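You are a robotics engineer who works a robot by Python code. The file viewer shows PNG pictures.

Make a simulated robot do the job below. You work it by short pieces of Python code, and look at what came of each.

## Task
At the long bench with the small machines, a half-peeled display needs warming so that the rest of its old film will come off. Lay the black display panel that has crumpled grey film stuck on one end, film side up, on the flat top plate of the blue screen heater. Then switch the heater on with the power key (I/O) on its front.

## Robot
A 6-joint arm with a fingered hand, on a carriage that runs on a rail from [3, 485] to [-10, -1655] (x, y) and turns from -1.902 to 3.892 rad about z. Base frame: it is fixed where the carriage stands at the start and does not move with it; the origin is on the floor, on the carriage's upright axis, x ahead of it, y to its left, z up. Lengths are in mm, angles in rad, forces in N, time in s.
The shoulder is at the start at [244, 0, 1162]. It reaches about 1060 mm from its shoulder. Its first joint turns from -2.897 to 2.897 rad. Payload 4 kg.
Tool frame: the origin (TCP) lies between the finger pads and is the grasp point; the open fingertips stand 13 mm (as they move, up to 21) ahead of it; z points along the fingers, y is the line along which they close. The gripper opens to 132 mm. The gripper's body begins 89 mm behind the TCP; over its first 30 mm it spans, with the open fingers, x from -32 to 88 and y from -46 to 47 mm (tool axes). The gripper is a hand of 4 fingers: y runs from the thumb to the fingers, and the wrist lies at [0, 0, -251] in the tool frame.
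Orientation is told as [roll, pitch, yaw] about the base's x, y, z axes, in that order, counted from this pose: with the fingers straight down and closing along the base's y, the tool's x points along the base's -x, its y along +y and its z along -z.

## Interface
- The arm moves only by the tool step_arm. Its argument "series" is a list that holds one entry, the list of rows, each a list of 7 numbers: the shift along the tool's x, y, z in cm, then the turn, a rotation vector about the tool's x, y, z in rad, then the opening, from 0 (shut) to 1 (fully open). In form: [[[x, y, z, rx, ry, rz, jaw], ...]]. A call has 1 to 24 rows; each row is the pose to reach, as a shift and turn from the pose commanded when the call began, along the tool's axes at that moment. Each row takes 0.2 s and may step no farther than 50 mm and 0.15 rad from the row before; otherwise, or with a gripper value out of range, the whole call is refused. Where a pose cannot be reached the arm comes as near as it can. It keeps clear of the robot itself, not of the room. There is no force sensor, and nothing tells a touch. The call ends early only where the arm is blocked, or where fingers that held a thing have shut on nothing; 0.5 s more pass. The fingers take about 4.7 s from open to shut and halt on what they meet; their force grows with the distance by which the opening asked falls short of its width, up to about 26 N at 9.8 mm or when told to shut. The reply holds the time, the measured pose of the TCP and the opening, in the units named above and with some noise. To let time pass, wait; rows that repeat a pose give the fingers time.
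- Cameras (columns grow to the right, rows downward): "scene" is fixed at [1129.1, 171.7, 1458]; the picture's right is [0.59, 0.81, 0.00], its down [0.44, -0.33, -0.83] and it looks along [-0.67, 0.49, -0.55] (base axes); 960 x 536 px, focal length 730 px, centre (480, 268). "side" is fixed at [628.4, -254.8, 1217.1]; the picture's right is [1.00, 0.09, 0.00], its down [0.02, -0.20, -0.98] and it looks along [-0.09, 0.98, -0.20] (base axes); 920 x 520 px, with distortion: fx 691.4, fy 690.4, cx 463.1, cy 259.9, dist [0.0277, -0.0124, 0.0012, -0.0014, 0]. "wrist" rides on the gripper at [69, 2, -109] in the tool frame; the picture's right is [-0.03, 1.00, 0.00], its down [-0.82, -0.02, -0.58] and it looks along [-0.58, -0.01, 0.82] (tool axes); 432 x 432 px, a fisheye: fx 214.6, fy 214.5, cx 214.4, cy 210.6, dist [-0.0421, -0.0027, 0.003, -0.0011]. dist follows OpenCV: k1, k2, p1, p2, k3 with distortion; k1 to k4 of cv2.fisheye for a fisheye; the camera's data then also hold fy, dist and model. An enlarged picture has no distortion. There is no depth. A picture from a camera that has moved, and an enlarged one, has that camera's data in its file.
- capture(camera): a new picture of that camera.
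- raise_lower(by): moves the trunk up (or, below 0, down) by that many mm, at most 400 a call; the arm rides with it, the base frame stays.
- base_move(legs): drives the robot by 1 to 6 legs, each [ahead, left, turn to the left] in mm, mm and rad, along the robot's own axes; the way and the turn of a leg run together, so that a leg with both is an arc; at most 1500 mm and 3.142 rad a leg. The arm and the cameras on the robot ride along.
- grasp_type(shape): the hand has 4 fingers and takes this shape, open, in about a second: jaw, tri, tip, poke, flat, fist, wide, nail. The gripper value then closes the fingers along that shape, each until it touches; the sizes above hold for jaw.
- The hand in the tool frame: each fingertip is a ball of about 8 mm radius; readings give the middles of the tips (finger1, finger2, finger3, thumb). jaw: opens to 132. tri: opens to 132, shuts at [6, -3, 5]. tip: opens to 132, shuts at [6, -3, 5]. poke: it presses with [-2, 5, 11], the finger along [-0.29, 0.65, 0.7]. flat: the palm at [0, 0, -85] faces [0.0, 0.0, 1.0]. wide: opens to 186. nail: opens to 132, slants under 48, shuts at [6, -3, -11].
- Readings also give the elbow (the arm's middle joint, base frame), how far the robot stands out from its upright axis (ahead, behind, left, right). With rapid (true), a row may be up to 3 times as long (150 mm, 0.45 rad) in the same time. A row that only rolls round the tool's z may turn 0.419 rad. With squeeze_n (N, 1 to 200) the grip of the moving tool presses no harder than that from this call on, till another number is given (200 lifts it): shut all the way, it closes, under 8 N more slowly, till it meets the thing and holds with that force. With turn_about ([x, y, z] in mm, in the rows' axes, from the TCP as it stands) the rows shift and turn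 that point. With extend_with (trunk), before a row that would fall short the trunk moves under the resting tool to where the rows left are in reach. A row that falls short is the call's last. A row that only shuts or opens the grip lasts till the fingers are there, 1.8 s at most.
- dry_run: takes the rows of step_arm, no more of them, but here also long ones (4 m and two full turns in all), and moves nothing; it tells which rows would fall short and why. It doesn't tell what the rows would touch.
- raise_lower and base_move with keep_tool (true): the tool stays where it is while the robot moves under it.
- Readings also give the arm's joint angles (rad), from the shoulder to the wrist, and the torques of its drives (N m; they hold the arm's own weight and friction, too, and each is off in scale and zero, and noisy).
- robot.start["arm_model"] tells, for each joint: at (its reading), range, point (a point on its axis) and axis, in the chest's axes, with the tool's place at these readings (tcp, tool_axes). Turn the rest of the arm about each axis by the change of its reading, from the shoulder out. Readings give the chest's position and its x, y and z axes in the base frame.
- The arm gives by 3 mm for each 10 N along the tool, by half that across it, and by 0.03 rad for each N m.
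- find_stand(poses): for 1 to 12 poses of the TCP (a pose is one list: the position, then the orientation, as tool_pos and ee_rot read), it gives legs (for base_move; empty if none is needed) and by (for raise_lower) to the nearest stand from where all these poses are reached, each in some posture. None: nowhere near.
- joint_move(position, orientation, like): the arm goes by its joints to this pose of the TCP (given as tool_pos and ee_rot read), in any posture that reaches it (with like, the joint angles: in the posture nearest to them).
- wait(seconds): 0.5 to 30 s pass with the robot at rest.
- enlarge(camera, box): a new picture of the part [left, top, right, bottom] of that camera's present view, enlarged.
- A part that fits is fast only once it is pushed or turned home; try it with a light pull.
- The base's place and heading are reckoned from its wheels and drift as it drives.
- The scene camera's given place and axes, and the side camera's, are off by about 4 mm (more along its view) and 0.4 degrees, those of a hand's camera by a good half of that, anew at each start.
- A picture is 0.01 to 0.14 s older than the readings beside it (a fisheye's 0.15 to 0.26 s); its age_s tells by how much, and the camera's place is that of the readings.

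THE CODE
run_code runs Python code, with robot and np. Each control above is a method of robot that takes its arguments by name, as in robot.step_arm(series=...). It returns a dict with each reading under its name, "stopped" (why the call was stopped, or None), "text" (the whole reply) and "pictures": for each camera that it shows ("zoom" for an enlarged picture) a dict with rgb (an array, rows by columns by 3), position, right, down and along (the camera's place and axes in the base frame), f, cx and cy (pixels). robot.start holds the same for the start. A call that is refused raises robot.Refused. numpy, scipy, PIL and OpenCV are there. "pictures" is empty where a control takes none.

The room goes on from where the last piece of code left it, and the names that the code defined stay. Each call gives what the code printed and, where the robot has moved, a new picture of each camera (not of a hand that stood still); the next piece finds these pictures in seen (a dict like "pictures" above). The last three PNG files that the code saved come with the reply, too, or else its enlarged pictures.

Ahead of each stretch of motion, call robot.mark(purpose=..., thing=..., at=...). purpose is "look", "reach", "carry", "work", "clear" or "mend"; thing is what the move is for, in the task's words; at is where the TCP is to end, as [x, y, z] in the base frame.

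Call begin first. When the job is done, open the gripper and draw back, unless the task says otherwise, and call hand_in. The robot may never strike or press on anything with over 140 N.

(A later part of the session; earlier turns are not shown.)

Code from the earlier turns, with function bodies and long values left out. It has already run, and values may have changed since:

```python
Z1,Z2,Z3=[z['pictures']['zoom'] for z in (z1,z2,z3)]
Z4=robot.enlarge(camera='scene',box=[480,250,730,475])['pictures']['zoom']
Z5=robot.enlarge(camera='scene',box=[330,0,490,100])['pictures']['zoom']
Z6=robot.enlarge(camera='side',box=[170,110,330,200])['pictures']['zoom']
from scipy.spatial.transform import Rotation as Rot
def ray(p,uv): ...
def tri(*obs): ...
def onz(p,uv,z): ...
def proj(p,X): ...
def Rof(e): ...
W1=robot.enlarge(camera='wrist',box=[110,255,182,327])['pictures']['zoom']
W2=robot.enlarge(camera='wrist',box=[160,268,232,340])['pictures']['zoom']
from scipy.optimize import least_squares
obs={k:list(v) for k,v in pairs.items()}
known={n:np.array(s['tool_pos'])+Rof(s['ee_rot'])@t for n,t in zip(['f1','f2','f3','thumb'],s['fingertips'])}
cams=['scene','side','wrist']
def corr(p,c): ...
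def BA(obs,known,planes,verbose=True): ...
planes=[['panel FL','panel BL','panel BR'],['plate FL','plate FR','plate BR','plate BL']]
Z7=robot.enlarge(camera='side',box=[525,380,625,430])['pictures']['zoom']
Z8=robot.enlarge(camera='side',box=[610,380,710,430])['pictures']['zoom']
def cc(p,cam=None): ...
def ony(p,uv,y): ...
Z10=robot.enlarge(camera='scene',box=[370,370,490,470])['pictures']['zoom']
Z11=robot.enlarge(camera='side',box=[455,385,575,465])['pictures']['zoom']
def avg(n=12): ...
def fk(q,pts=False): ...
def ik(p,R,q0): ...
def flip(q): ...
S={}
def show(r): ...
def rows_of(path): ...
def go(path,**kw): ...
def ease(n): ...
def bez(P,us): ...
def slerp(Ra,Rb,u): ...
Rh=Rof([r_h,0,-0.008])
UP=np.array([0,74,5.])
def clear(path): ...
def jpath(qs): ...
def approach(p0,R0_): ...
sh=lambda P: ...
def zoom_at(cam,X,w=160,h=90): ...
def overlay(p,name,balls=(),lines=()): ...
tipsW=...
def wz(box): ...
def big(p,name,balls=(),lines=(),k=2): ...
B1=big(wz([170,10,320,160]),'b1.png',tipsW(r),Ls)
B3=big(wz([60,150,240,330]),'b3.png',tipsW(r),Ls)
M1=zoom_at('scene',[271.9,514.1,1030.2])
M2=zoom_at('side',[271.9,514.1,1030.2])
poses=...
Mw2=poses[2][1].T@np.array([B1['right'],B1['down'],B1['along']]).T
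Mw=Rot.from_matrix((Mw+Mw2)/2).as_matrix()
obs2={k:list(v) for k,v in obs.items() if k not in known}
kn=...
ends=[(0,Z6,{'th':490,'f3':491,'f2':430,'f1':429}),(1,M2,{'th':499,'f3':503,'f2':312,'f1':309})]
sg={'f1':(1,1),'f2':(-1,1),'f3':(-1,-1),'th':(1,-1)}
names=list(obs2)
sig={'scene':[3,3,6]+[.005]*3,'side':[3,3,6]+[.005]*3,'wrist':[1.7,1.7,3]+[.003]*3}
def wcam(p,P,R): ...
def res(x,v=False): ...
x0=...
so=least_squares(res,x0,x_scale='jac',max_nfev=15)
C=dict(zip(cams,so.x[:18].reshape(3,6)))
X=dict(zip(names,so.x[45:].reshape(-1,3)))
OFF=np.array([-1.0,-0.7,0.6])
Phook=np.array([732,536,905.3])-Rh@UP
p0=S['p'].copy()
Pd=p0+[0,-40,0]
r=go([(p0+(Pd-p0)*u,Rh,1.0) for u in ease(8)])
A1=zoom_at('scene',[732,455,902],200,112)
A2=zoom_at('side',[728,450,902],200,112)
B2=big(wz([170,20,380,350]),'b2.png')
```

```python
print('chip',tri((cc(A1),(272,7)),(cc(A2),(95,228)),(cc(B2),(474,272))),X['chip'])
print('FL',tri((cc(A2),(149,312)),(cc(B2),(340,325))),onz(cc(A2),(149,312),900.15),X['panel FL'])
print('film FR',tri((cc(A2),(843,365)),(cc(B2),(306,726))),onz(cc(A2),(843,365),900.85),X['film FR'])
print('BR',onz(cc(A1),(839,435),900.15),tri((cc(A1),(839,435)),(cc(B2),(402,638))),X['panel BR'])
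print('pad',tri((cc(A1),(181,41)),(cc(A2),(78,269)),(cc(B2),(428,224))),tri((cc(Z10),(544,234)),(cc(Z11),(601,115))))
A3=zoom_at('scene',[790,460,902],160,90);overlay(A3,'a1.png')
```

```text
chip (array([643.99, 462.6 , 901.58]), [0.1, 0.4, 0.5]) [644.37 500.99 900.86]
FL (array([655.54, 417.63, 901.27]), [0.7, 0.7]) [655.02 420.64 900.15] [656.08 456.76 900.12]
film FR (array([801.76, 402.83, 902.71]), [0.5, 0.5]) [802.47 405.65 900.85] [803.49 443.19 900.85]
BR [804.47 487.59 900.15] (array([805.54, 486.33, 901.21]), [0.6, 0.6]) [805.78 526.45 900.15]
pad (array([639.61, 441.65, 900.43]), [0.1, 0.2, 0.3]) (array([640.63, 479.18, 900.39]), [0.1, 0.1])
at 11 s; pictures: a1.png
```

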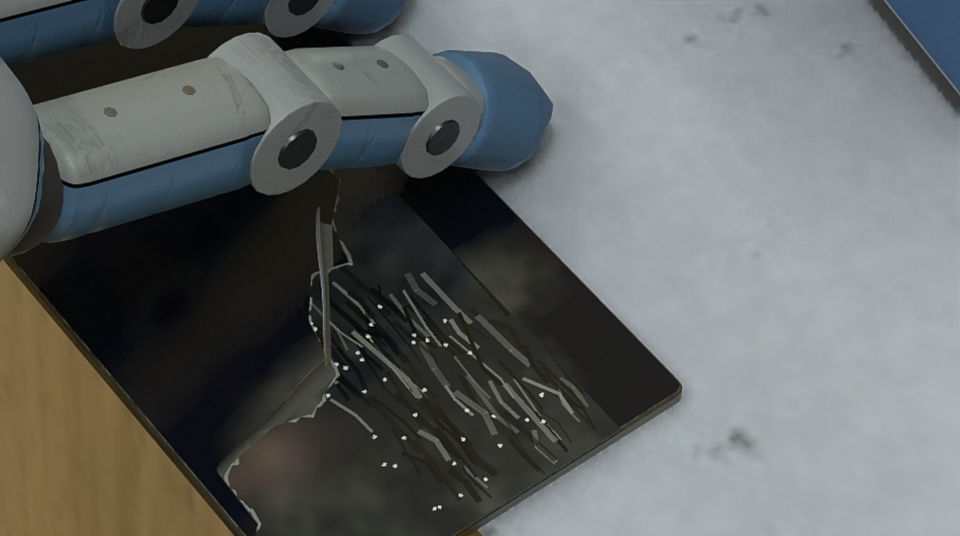

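```python
Rg=Rof([np.pi/2,0,-0.012]);Pg0=np.array([731.5,418,900.3])
p0=S['p'].copy();N=21;path=[]
for i in range(1,N+1):
    u=i/N;s_=u*u*(3-2*u)
    w=132-(132-26)*np.clip((i-1)/(N-1),0,1)
    zz=1-(1-u)**2.6
    p=np.array([p0[0]+(Pg0[0]-p0[0])*s_,p0[1]+(Pg0[1]-p0[1])*min(1,(u/0.8))**2*(3-2*min(1,u/0.8))+2.0*np.sin(np.pi*min(1,u*3)),p0[2]+(Pg0[2]-p0[2])*zz])
    R=slerp(Rh,Rg,s_);path.append((p,R,w/132))
    up=p+R@[0,w/2+8,12 if i>4 else 6];lo=p+R@[0,-w/2-8,12]
    print(i,round(w),p[1:],'up',up[1:].round(),'lo',lo[1:].round())
t=robot.dry_run(series=[rows_of(path)])['text'];print(t)
okp=all((p+R@[0,j*66+8,12])[2]>914 for p,R,j in path[3:]) and all((p+R@[0,-j*66-8,12])[1]<431 and (p+R@[0,-j*66-8,5])[2]<885 for p,R,j in path)
print(okp)
if okp and t.startswith('every'):
    robot.mark(purpose='reach',thing='black display panel with crumpled grey film',at=[731.5,426,900.3])
    r=go(path)
    A1=zoom_at('scene',[732,445,902],200,112);overlay(A1,'a1.png',tipsW(r))
    B2=big(wz([140,110,290,260]),'b2.png',tipsW(r))
```

```text
1 132 [435.3  868.06] up [497. 909.] lo [385. 813.]
2 127 [435.52 872.08] up [495. 913.] lo [388. 818.]
3 121 [435.15 875.78] up [491. 916.] lo [391. 822.]
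4 116 [434.18 879.17] up [487. 920.] lo [394. 825.]
5 111 [432.63 882.25] up [486. 919.] lo [397. 829.]
6 106 [430.63 885.04] up [480. 922.] lo [399. 832.]
7 100 [428.36 887.54] up [474. 926.] lo [402. 835.]
8 95 [426.89 889.78] up [469. 928.] lo [405. 838.]
9 90 [425.41 891.76] up [463. 930.] lo [408. 840.]
10 84 [423.96 893.49] up [458. 932.] lo [411. 844.]
11 79 [422.57 894.98] up [453. 933.] lo [414. 847.]
12 74 [421.29 896.26] up [448. 934.] lo [417. 850.]
13 68 [420.16 897.32] up [444. 934.] lo [419. 853.]
14 63 [419.23 898.2 ] up [440. 934.] lo [422. 857.]
15 58 [418.53 898.89] up [437. 933.] lo [424. 860.]
16 52 [418.11 899.42] up [434. 932.] lo [426. 864.]
17 47 [418.   899.81] up [433. 930.] lo [427. 867.]
18 42 [418.   900.07] up [431. 928.] lo [429. 871.]
19 37 [418.   900.22] up [431. 926.] lo [429. 874.]
20 31 [418.   900.29] up [430. 924.] lo [430. 877.]
21 26 [418.  900.3] up [430. 921.] lo [430. 879.]
every row is in reach
fingertips at the last pose, as now bent (base frame): [[713.0, 423.0, 975.0], [749.0, 423.0, 975.0], [749.0, 422.0, 827.0], [713.0, 422.0, 827.0]]
True
stopped None
time 15.9
tool_pos [731.7, 415.5, 899.9]
ee_rot [1.573, 0.0, -0.012]
grip_width 43.0
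fingertips [[18.8, 67.1, 7.1], [-17.9, 19.0, 3.9], [-17.6, -18.1, 3.8], [18.6, -19.9, 4.9]]
joint angles [-0.696, 1.04, 0.0, 1.714, 2.244, 1.325, -2.841]
joint torques [2.07, -28.47, 1.73, -8.09, 0.72, 0.99, 0.63]
chest position [294.0, -198.6, 1053.2]
cmd [731.5 418.  900.3] err [ 0.2 -2.5 -0.4]
at 16 s; pictures: scene, wrist, side, a1.png, b2.png
```

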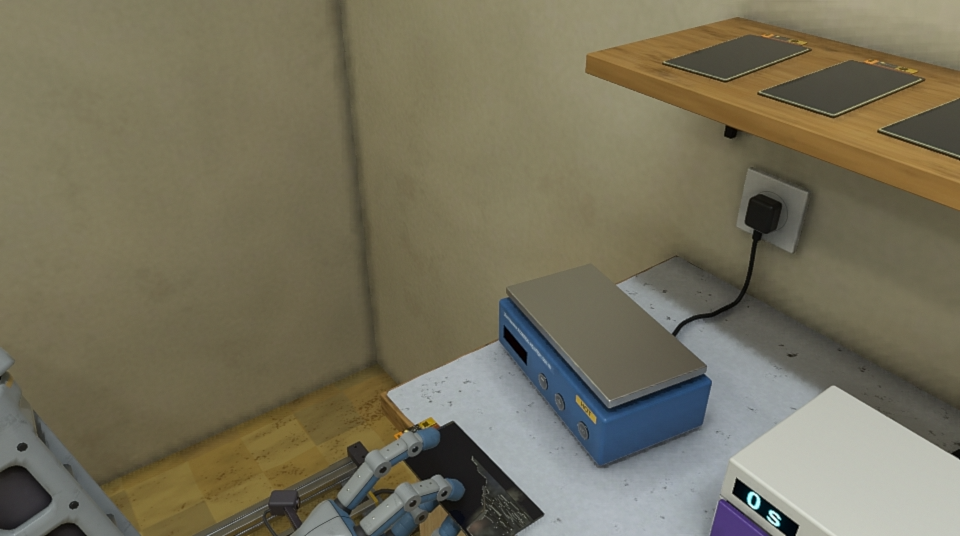

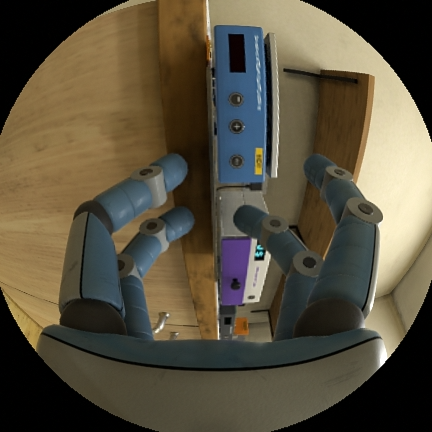

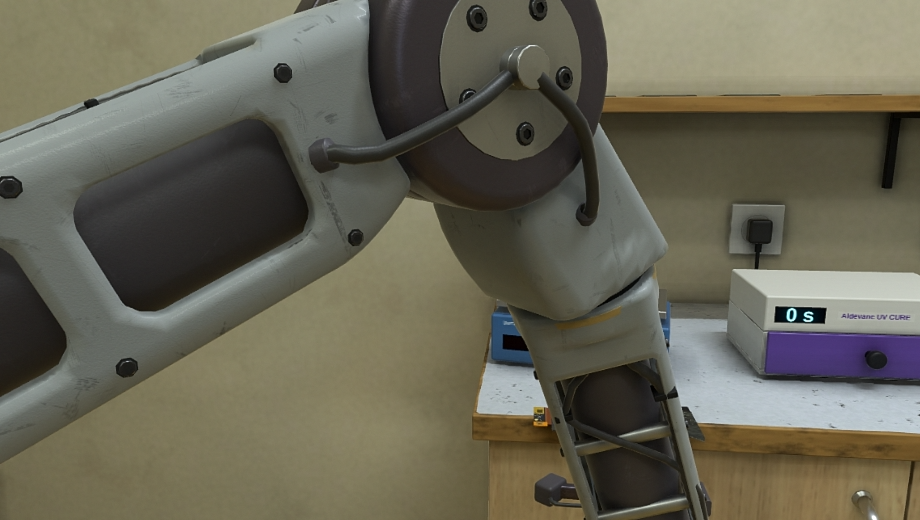

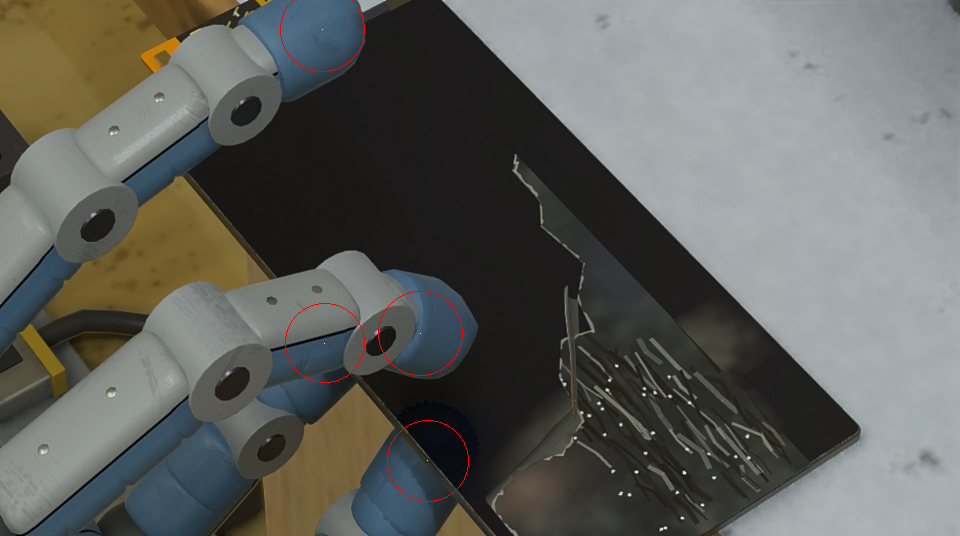

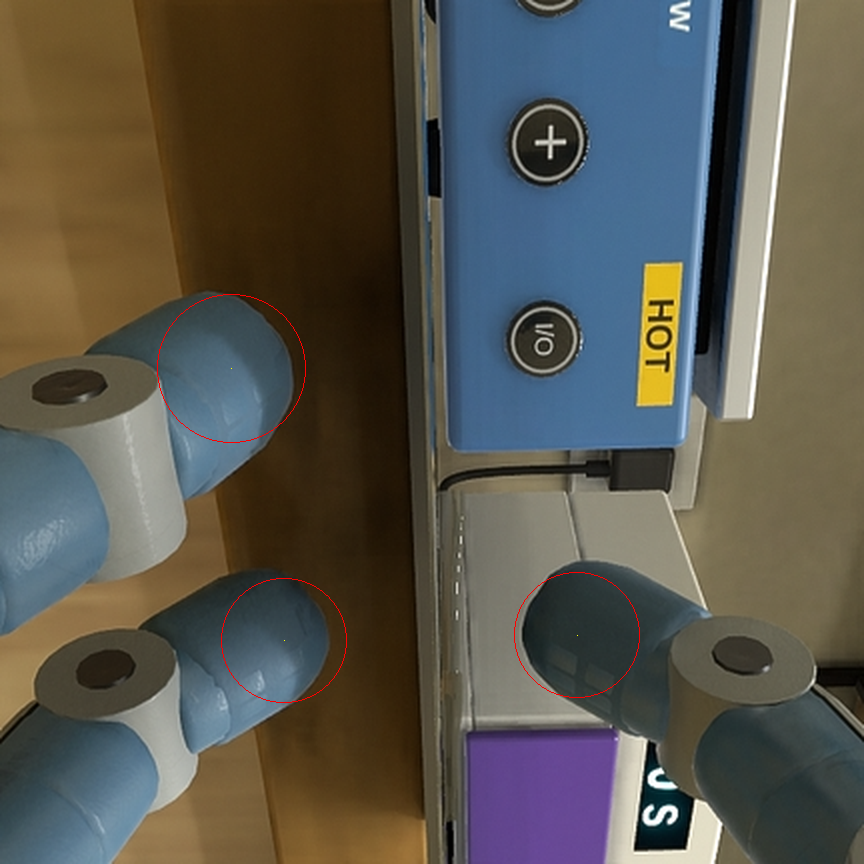

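```python
print(r['text'])
BR=onz(cc(A1),(861,429),900.15);ft=onz(cc(A1),(516,156),901.6)
print('BR',BR,BR-X['panel BR'],'film tip',ft,ft-X['film tip'])
print('front edge',onz(cc(A1),(190,175),900.9),onz(cc(A1),(490,532),900.9),'back',onz(cc(A1),(443,2),900.9))
A2=zoom_at('side',[728,450,902],200,112);overlay(A2,'a2.png')
A3=zoom_at('scene',[670,445,902],160,90);overlay(A3,'a1.png')
print(robot.dry_run(series=[[[0,0,0,0,0,0,0.2]]])['text'])
```

```text
time: 15.9
tool_pos: [731.7, 415.5, 899.9]
ee_rot: [1.573, 0.0, -0.012]
grip_width: 43.0
shape: jaw
fingertips: [[18.8, 67.1, 7.1], [-17.9, 19.0, 3.9], [-17.6, -18.1, 3.8], [18.6, -19.9, 4.9]]
joint angles: [-0.696, 1.04, 0.0, 1.714, 2.244, 1.325, -2.841]
joint torques: [2.07, -28.47, 1.73, -8.09, 0.72, 0.99, 0.63]
elbow: [588.4, 49.1, 1231.6]
joints allow a turn about the tool's z of: [5.76, -0.175]
trunk travel left (down, up): [-368.0, 260.0]
robot x, y, heading: [1.2, -199.1, -0.0]
stands out: [779.0, 300.0, 915.0, 1687.0]
chest position: [294.0, -198.6, 1053.2]
chest axes: [[1.0, 0.0012, 0.0], [-0.0012, 1.0, 0.0], [0.0, 0.0, 1.0]]
BR [804.37 482.3  900.15] [ -1.4  -44.14   0.  ] film tip [709.86 469.15 901.6 ] [ -0.76 -43.79  -0.02]
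front edge [672.94 412.31 900.9 ] [781.   411.25 900.9 ] back [663.8  482.92 900.9 ]
every row is in reach
fingertips at the last pose, as now bent (base frame): [[713.0, 422.0, 938.0], [749.0, 422.0, 922.0], [749.0, 422.0, 880.0], [713.0, 422.0, 880.0]]
at 17 s; pictures: scene, wrist, side, a2.png, a1.png
```

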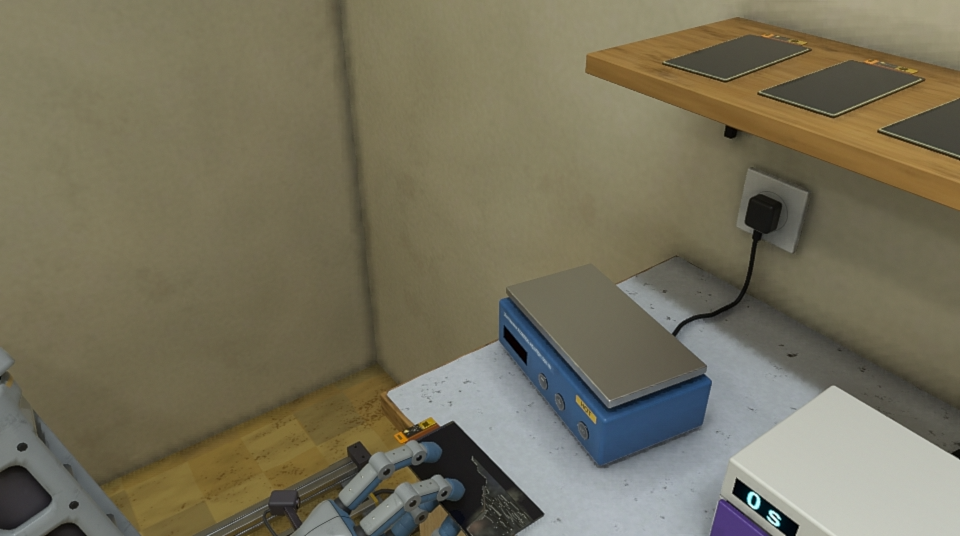

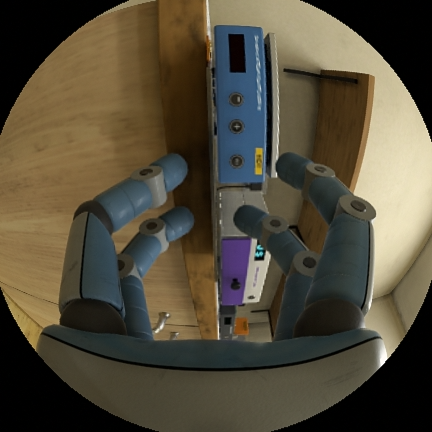

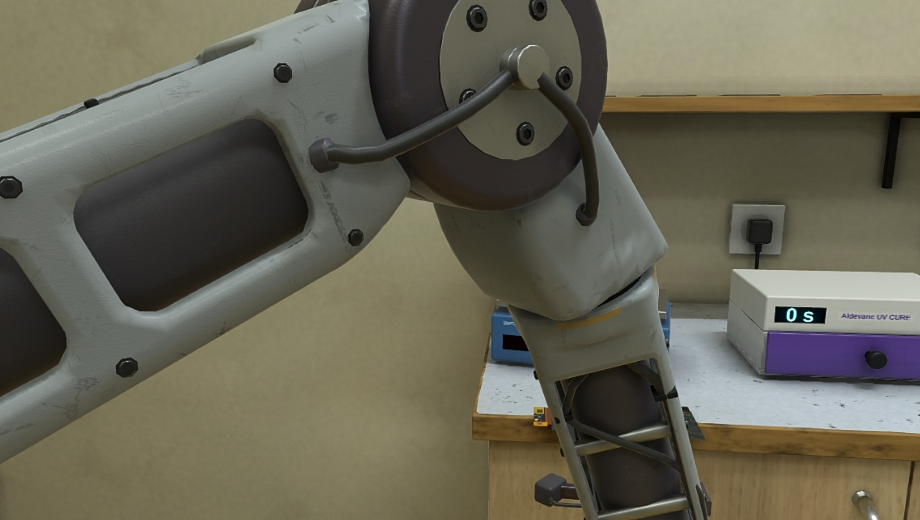

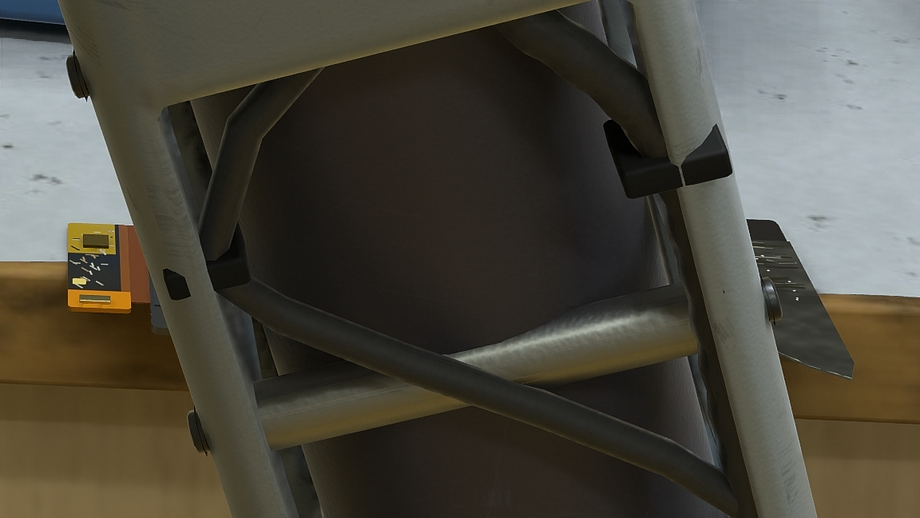

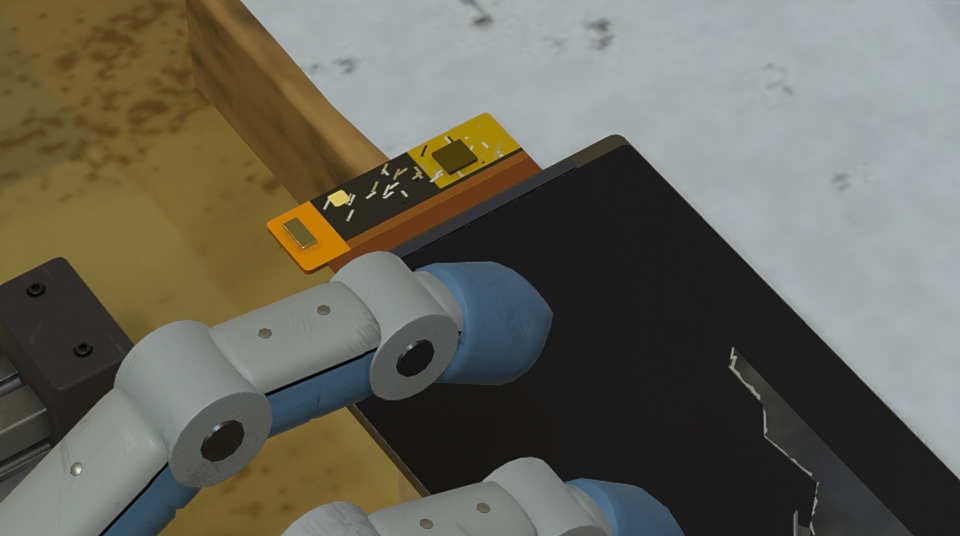

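```python
S['p']=S['p']+[0.1,-2.3,-0.3]   # my record of the command, moved into the readings' frame
p0=S['p'].copy();Pg=p0+[0,6.3,1.2]
robot.mark(purpose='reach',thing='black display panel with crumpled grey film',at=Pg.tolist())
print(robot.dry_run(series=[[[0,0,0,0,0,0,26/132]]])['text'])
r=go([(p0+(Pg-p0)*u,Rg,26/132) for u in ease(3)])
if abs(r['fingertips'][0][1]-r['fingertips'][1][1])<2.5:
    r=go([(Pg,Rg,0.0)],squeeze_n=18)
A1=zoom_at('scene',[732,445,902],200,112);overlay(A1,'a1.png')
B2=big(wz([140,110,290,260]),'b2.png')
```

```text
every row is in reach
fingertips at the last pose, as now bent (base frame): [[713.0, 422.0, 938.0], [749.0, 422.0, 922.0], [749.0, 422.0, 880.0], [713.0, 422.0, 880.0]]
stopped None
time 18.0
tool_pos [730.7, 422.5, 900.1]
ee_rot [1.573, 0.0, -0.012]
grip_width 26.7
fingertips [[18.5, 20.9, 4.7], [-17.8, 20.1, 4.8], [-17.5, -21.0, 4.8], [19.0, -20.5, 5.5]]
joint angles [-0.705, 1.042, 0.0, 1.702, 2.25, 1.314, -2.834]
joint torques [1.62, -28.36, 1.49, -8.31, 0.84, 1.08, 0.74]
chest position [294.0, -198.6, 1053.1]
cmd [731.6 422.  901.2] err [-0.9  0.5 -1.1]
stopped None
time 19.5
tool_pos [730.7, 422.6, 900.2]
ee_rot [1.573, 0.0, -0.012]
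grip_width 0.0
fingertips [[18.1, 7.9, 6.0], [-18.2, 8.5, 4.4], [-18.3, -6.8, 6.4], [17.7, -8.2, 6.1]]
joint angles [-0.705, 1.042, 0.0, 1.702, 2.25, 1.314, -2.834]
joint torques [1.73, -28.85, 1.1, -7.22, 0.75, 1.19, 0.56]
chest position [294.0, -198.6, 1053.1]
cmd [731.6 422.  901.2] err [-0.9  0.6 -1. ]
at 20 s; pictures: scene, wrist, side, a1.png, b2.png
```

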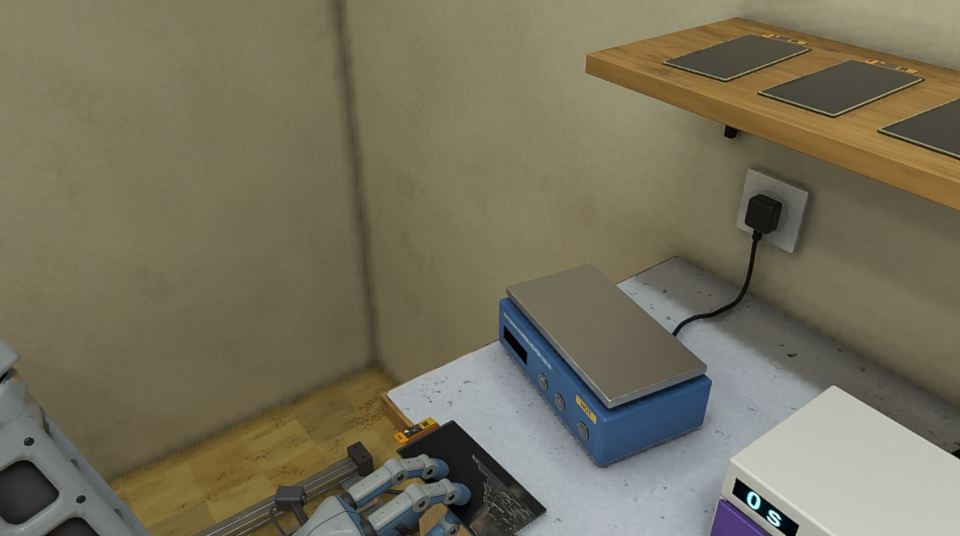

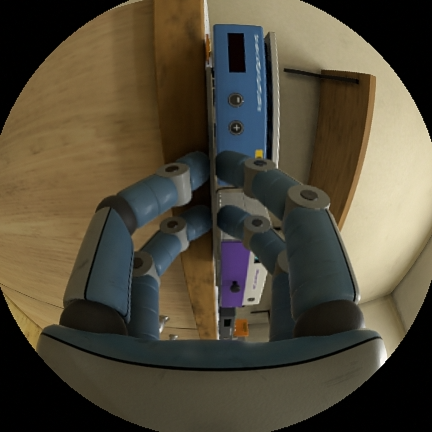

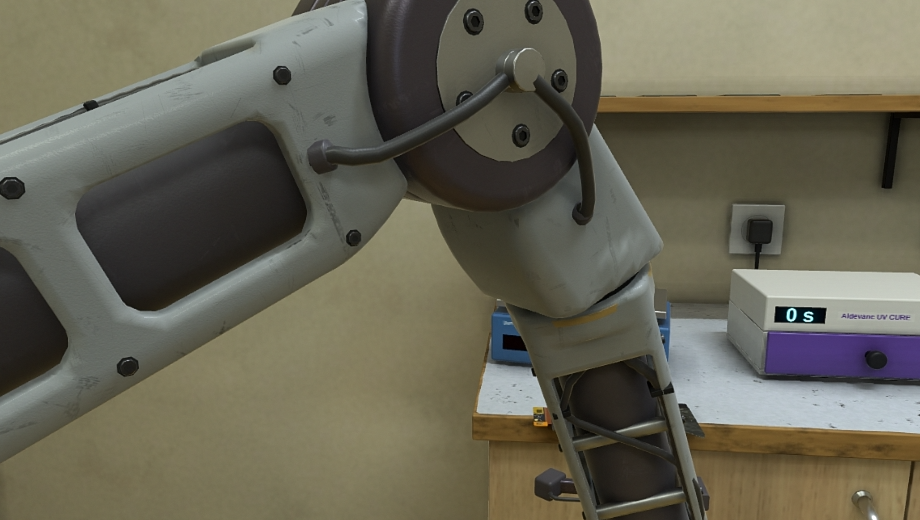

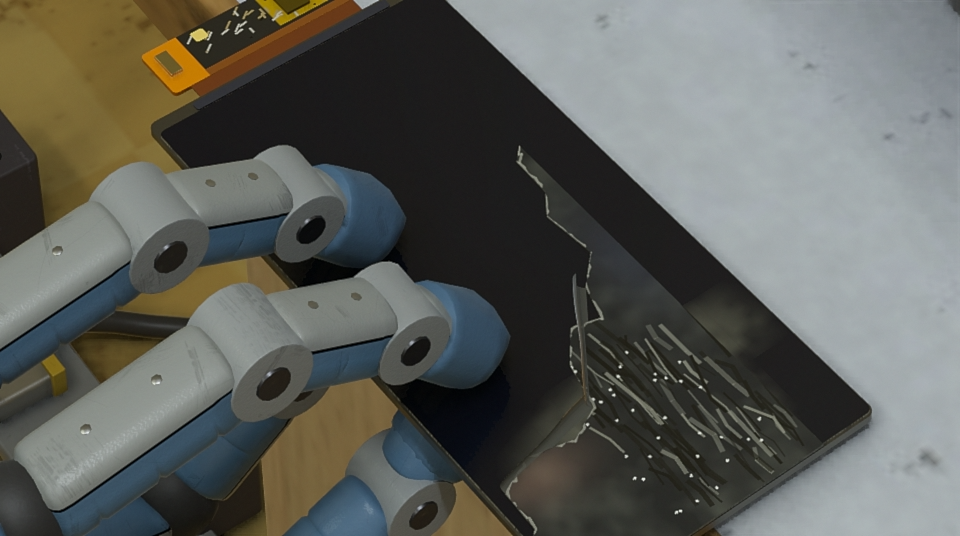

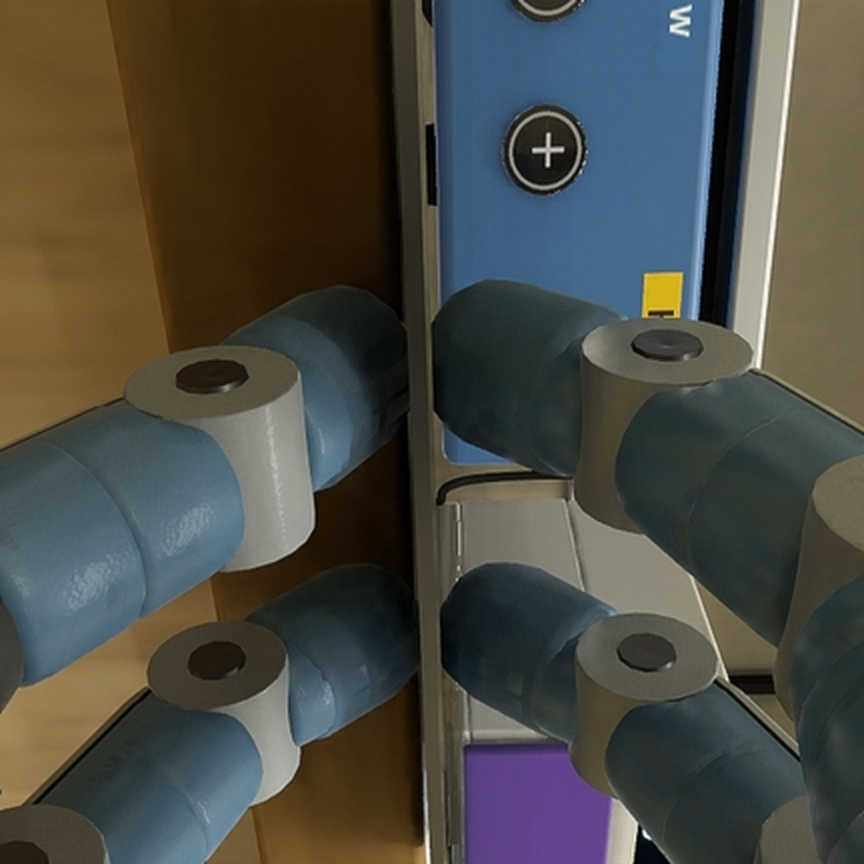

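```python
e_=X['plate FR']-X['plate FL']+X['plate BR']-X['plate BL'];e_[2]=0;e_/=np.linalg.norm(e_);n_=np.array([-e_[1],e_[0],0]);yawH=np.arctan2(e_[1],e_[0])
F0=(X['plate FR']+X['plate FL'])/2
def H(P): d=np.array(P)-F0;return np.array([d@e_,d@n_,d[2]])
def Hinv(h): return F0+h[0]*e_+h[1]*n_+[0,0,h[2]]
print('yaw',yawH,[H(X[k]) for k in ('plate FL','plate FR','plate BR','plate BL','IO','plus')])
for a,b in [((411,345),(634,257)),((459,399),(754,266)),((478,407),(784,240)),((491,376),(781,215)),((238,177),(133,276))]: 
    P,e=tri((cc(Z4),a),(cc(Z3),b));print(H(P),e)
S['p']=S['p']+[-0.4,0.3,-0.5]
Rp=Rof([np.pi/2,0,yawH-0.002])
Pset=Hinv([2,-17.5,1.3])-OFF;Pab=Hinv([2,-20,9])-OFF
p0=S['p'].copy();us=ease(16)
pts=bez([p0,p0+[0,0,90],p0+[0,10,135],Pab-n_*45+[0,0,28],Pab-n_*3+[0,0,18],Pab],us)
path=[(p,slerp(Rg,Rp,np.clip((u-.15)/.7,0,1)),0.0) for p,u in zip(pts,us)]
ok=True
for p,R,j in path:
    far=[H(p+OFF+R@[x,-1.3,63]) for x in (-77,95)];kn_=p+OFF+R@[0,-55,-35];dip=p+OFF+R@[0,-31,-5];tp=p+OFF+R@[0,-16,14]
    bad=any(f[1]>-20 and f[2]<7 for f in far) or any(k[1]>439 and k[2]<902 for k in (kn_,dip,tp));ok&=not bad
    print(p.round(),far[0].round(),bad)
t=robot.dry_run(series=[rows_of(path)])['text'];print(t)
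if ok and t.startswith('every'):
    robot.mark(purpose='carry',thing='black display panel with crumpled grey film',at=Pset.tolist())
    r=go(path)
    A1=zoom_at('scene',Hinv([0,10,5]),240,135);overlay(A1,'a1.png')
    B2=big(wz([140,110,290,260]),'b2.png')
    B3=big(wz([70,20,370,340]),'b3.png')
```

```text
yaw -0.19246964906155742 [array([-103.66,   -0.1 ,    0.16]), array([103.66,   0.1 ,  -0.16]), array([104.12, 113.99,  -0.04]), array([-104.18,  114.2 ,    0.04]), array([ 79.61,  -9.29, -56.15]), array([ 34.62,  -9.19, -55.67])]
[ 62.08  -8.37 -23.39] [0.0, 0.0]
[ 97.07  -7.83 -23.34] [0.0, 0.0]
[106.77  -6.4  -16.63] [2.2, 2.2]
[103.86   1.25  -9.28] [0.3, 0.3]
[-93.34  -8.56 -42.95] [0.1, 0.1]
[731. 422. 903.] [134. -78. -82.] False
[731. 422. 911.] [134. -78. -74.] False
[731. 423. 923.] [134. -78. -62.] False
[731. 424. 938.] [133. -77. -47.] False
[730. 426. 956.] [134. -76. -29.] False
[728. 432. 975.] [132. -72. -10.] False
[724. 443. 994.] [127. -64.   9.] False
[ 717.  459. 1007.] [119. -51.  22.] False
[ 710.  479. 1014.] [110. -34.  29.] False
[ 703.  500. 1016.] [101. -17.  31.] False
[ 697.  519. 1015.] [93. -1. 30.] False
[ 693.  536. 1012.] [87. 14. 27.] False
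[ 691.  551. 1007.] [82. 27. 22.] False
[ 690.  561. 1001.] [80. 37. 16.] False
[690. 566. 995.] [79. 42. 10.] False
[691. 567. 993.] [79. 43.  8.] False
every row is in reach
fingertips at the last pose, as now bent (base frame): [[674.0, 577.0, 1002.0], [709.0, 569.0, 1003.0], [709.0, 570.0, 987.0], [674.0, 577.0, 986.0]]
stopped None
time 23.0
tool_pos [691.5, 567.0, 993.4]
ee_rot [1.571, -0.001, -0.196]
grip_width 0.0
fingertips [[17.4, 6.9, 4.5], [-18.5, 7.1, 3.5], [-18.4, -5.3, 5.1], [17.8, -4.2, 5.0]]
joint angles [-0.979, 0.942, 0.0, 1.553, 2.66, 0.981, -2.859]
joint torques [2.05, -30.67, 1.92, -9.56, 0.64, 1.37, 0.64]
chest position [294.0, -198.6, 1053.1]
cmd [690.62 566.58 992.76] err [0.88 0.42 0.64]
at 23 s; pictures: scene, wrist, side, a1.png, b2.png, b3.png
```

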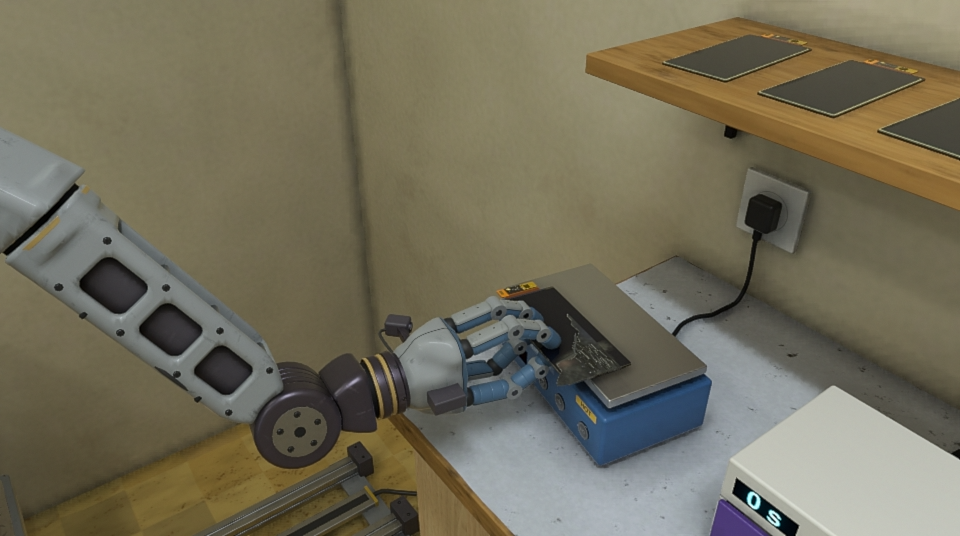

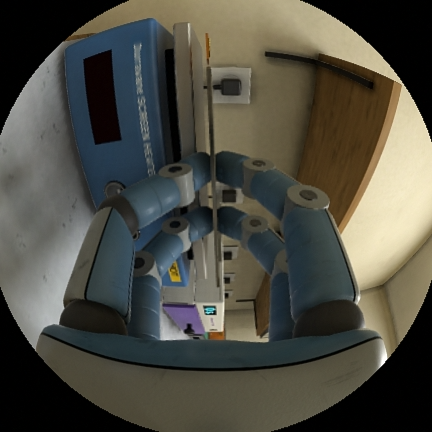

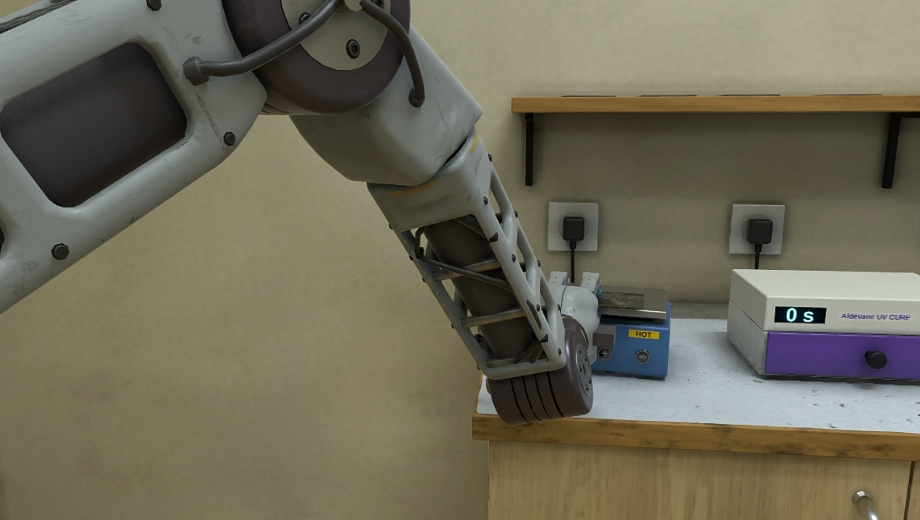

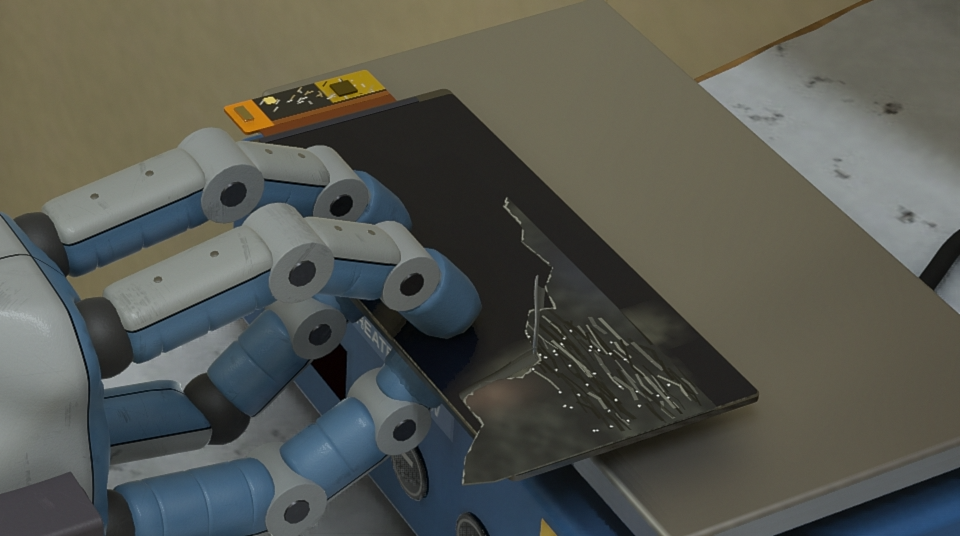

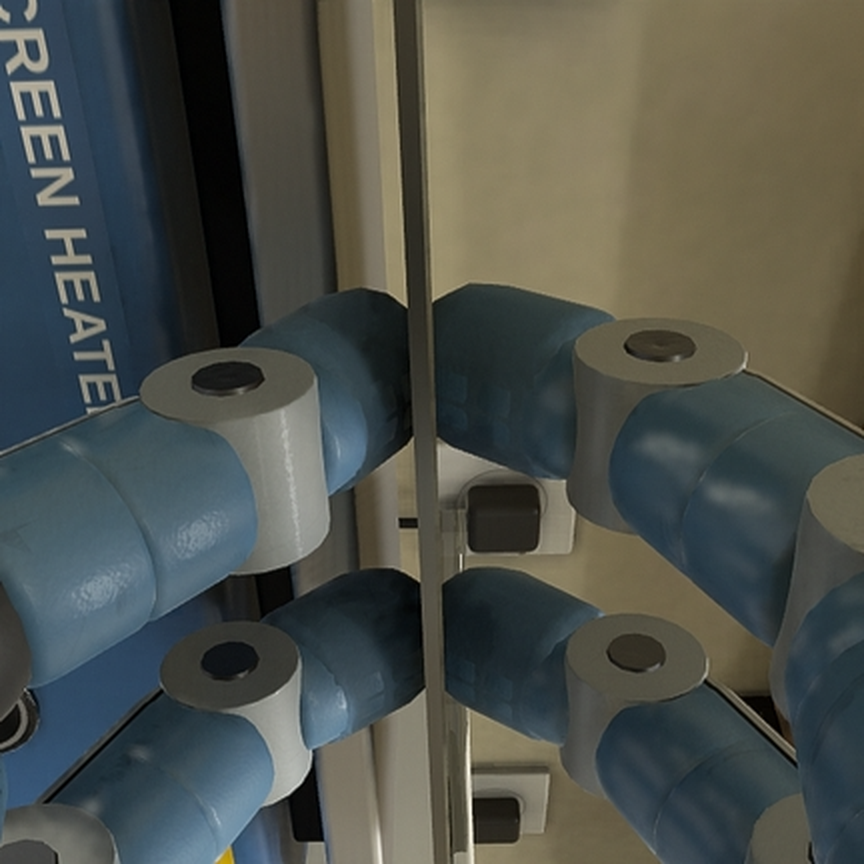

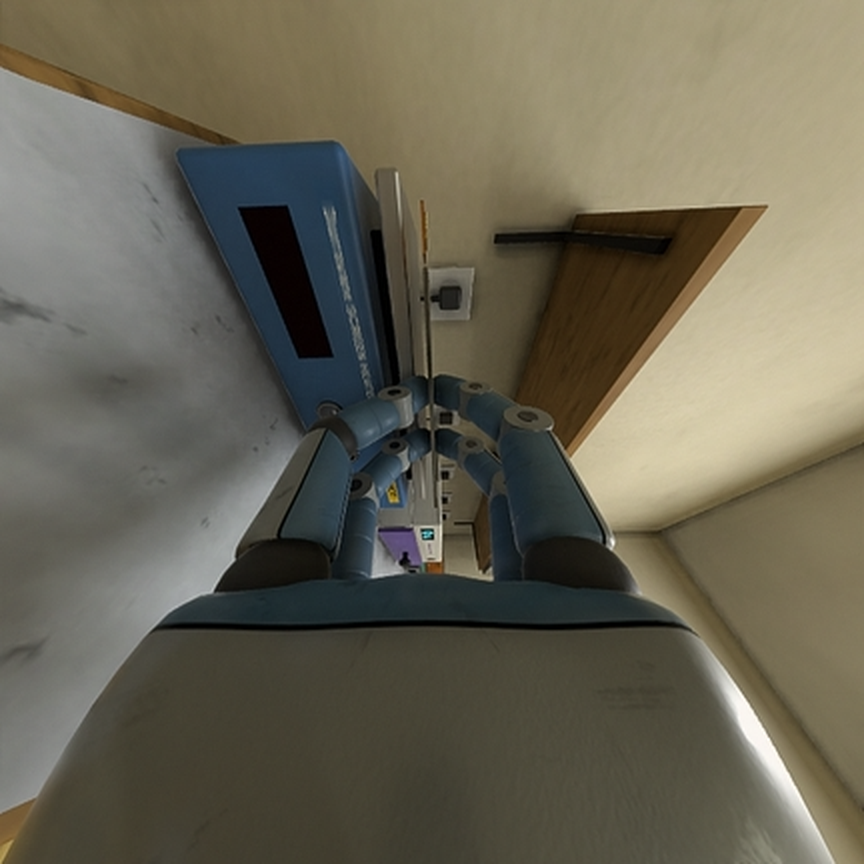

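```python
def onn(p,uv,nv):
    o,d=ray(cc(p),uv);return H(o+d*(nv-(o-F0)@n_)/(d@n_))
print('plate top edge',onn(B2,(326,150),0),onn(B2,(320,10),0),'plate bottom edge',onn(B2,(236,150),-.5))
print('panel bottom/top',onn(B2,(404,150),-29),onn(B2,(428,150),-29),onn(B2,(432,800),-29),onn(B2,(448,800),-29))
for z in (995.5,996.5,997.5):
    print(z,'BR',H(onz(cc(A1),(760,393),z)),'BL',H(onz(cc(A1),(447,88),z-.7)),'front',H(onz(cc(A1),(472,431),z)),H(onz(cc(A1),(365,308),z)))
print('tips',[H(t) for t in tipsW(r)],H(np.array(r['tool_pos'])+OFF))
A2=zoom_at('side',Hinv([60,10,0]),160,90);overlay(A2,'a2.png')
```

```text
plate top edge [-36.63  -0.    -0.57] [-50.15  -0.    -0.02] plate bottom edge [-37.05  -0.5  -10.28]
panel bottom/top [-43.19 -29.     8.73] [-43.13 -29.    10.73] [ 34.31 -29.     8.91] [ 34.37 -29.    10.91]
995.5 BR [78.29 41.42 11.14] BL [-69.41  40.24  10.44] front [ 59.79 -28.56  11.14] [  7.63 -28.81  11.14]
996.5 BR [79.22 40.62 12.14] BL [-68.17  39.46  11.44] front [ 60.75 -29.2   12.14] [  8.71 -29.45  12.14]
997.5 BR [80.14 39.83 13.14] BL [-66.92  38.67  12.44] front [ 61.72 -29.84  13.14] [  9.79 -30.09  13.14]
tips [array([-15.01, -13.96,  16.82]), array([ 21.29, -15.89,  17.06]), array([ 21.61, -13.79,   4.26]), array([-15.8 , -14.86,   5.42])] [  2.78 -19.42   9.64]
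at 23 s; pictures: a2.png
```

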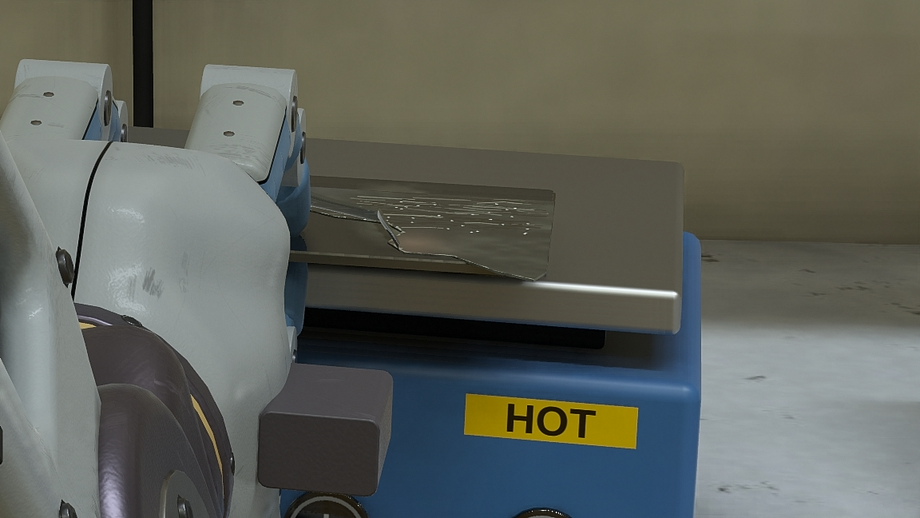

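```python
S['p']=S['p']+[0.3,0.2,0.2]
p0=S['p'].copy();Pset=p0+n_*2.2+[0,0,-9.2]
robot.mark(purpose='carry',thing='black display panel with crumpled grey film',at=Pset.tolist())
r=go([(p0+(Pset-p0)*u,Rp,0.0) for u in ease(4)])
B2=big(wz([140,110,290,260]),'b2.png')
A2=zoom_at('side',Hinv([60,10,0]),160,90);overlay(A2,'a2.png')
A1=zoom_at('scene',Hinv([0,10,5]),240,135);overlay(A1,'a1.png')
print([H(t) for t in tipsW(r)])
```

```text
stopped None
time 24.3
tool_pos [690.1, 569.1, 985.4]
ee_rot [1.573, -0.001, -0.195]
grip_width 0.0
fingertips [[17.4, 6.9, 4.5], [-18.5, 7.1, 3.5], [-18.4, -5.3, 5.1], [17.8, -4.2, 5.0]]
joint angles [-0.981, 0.962, 0.0, 1.543, 2.667, 0.991, -2.866]
joint torques [1.94, -26.45, 2.44, -6.97, 0.19, 0.38, 0.55]
chest position [293.9, -198.8, 1053.2]
cmd [691.34 568.94 983.76] err [-1.24  0.16  1.64]
[array([-16.79, -12.2 ,   8.83]), array([ 19.51, -14.09,   9.06]), array([ 19.83, -11.97,  -3.73]), array([-17.58, -13.07,  -2.57])]
at 24 s; pictures: scene, wrist, side, b2.png, a2.png, a1.png
```

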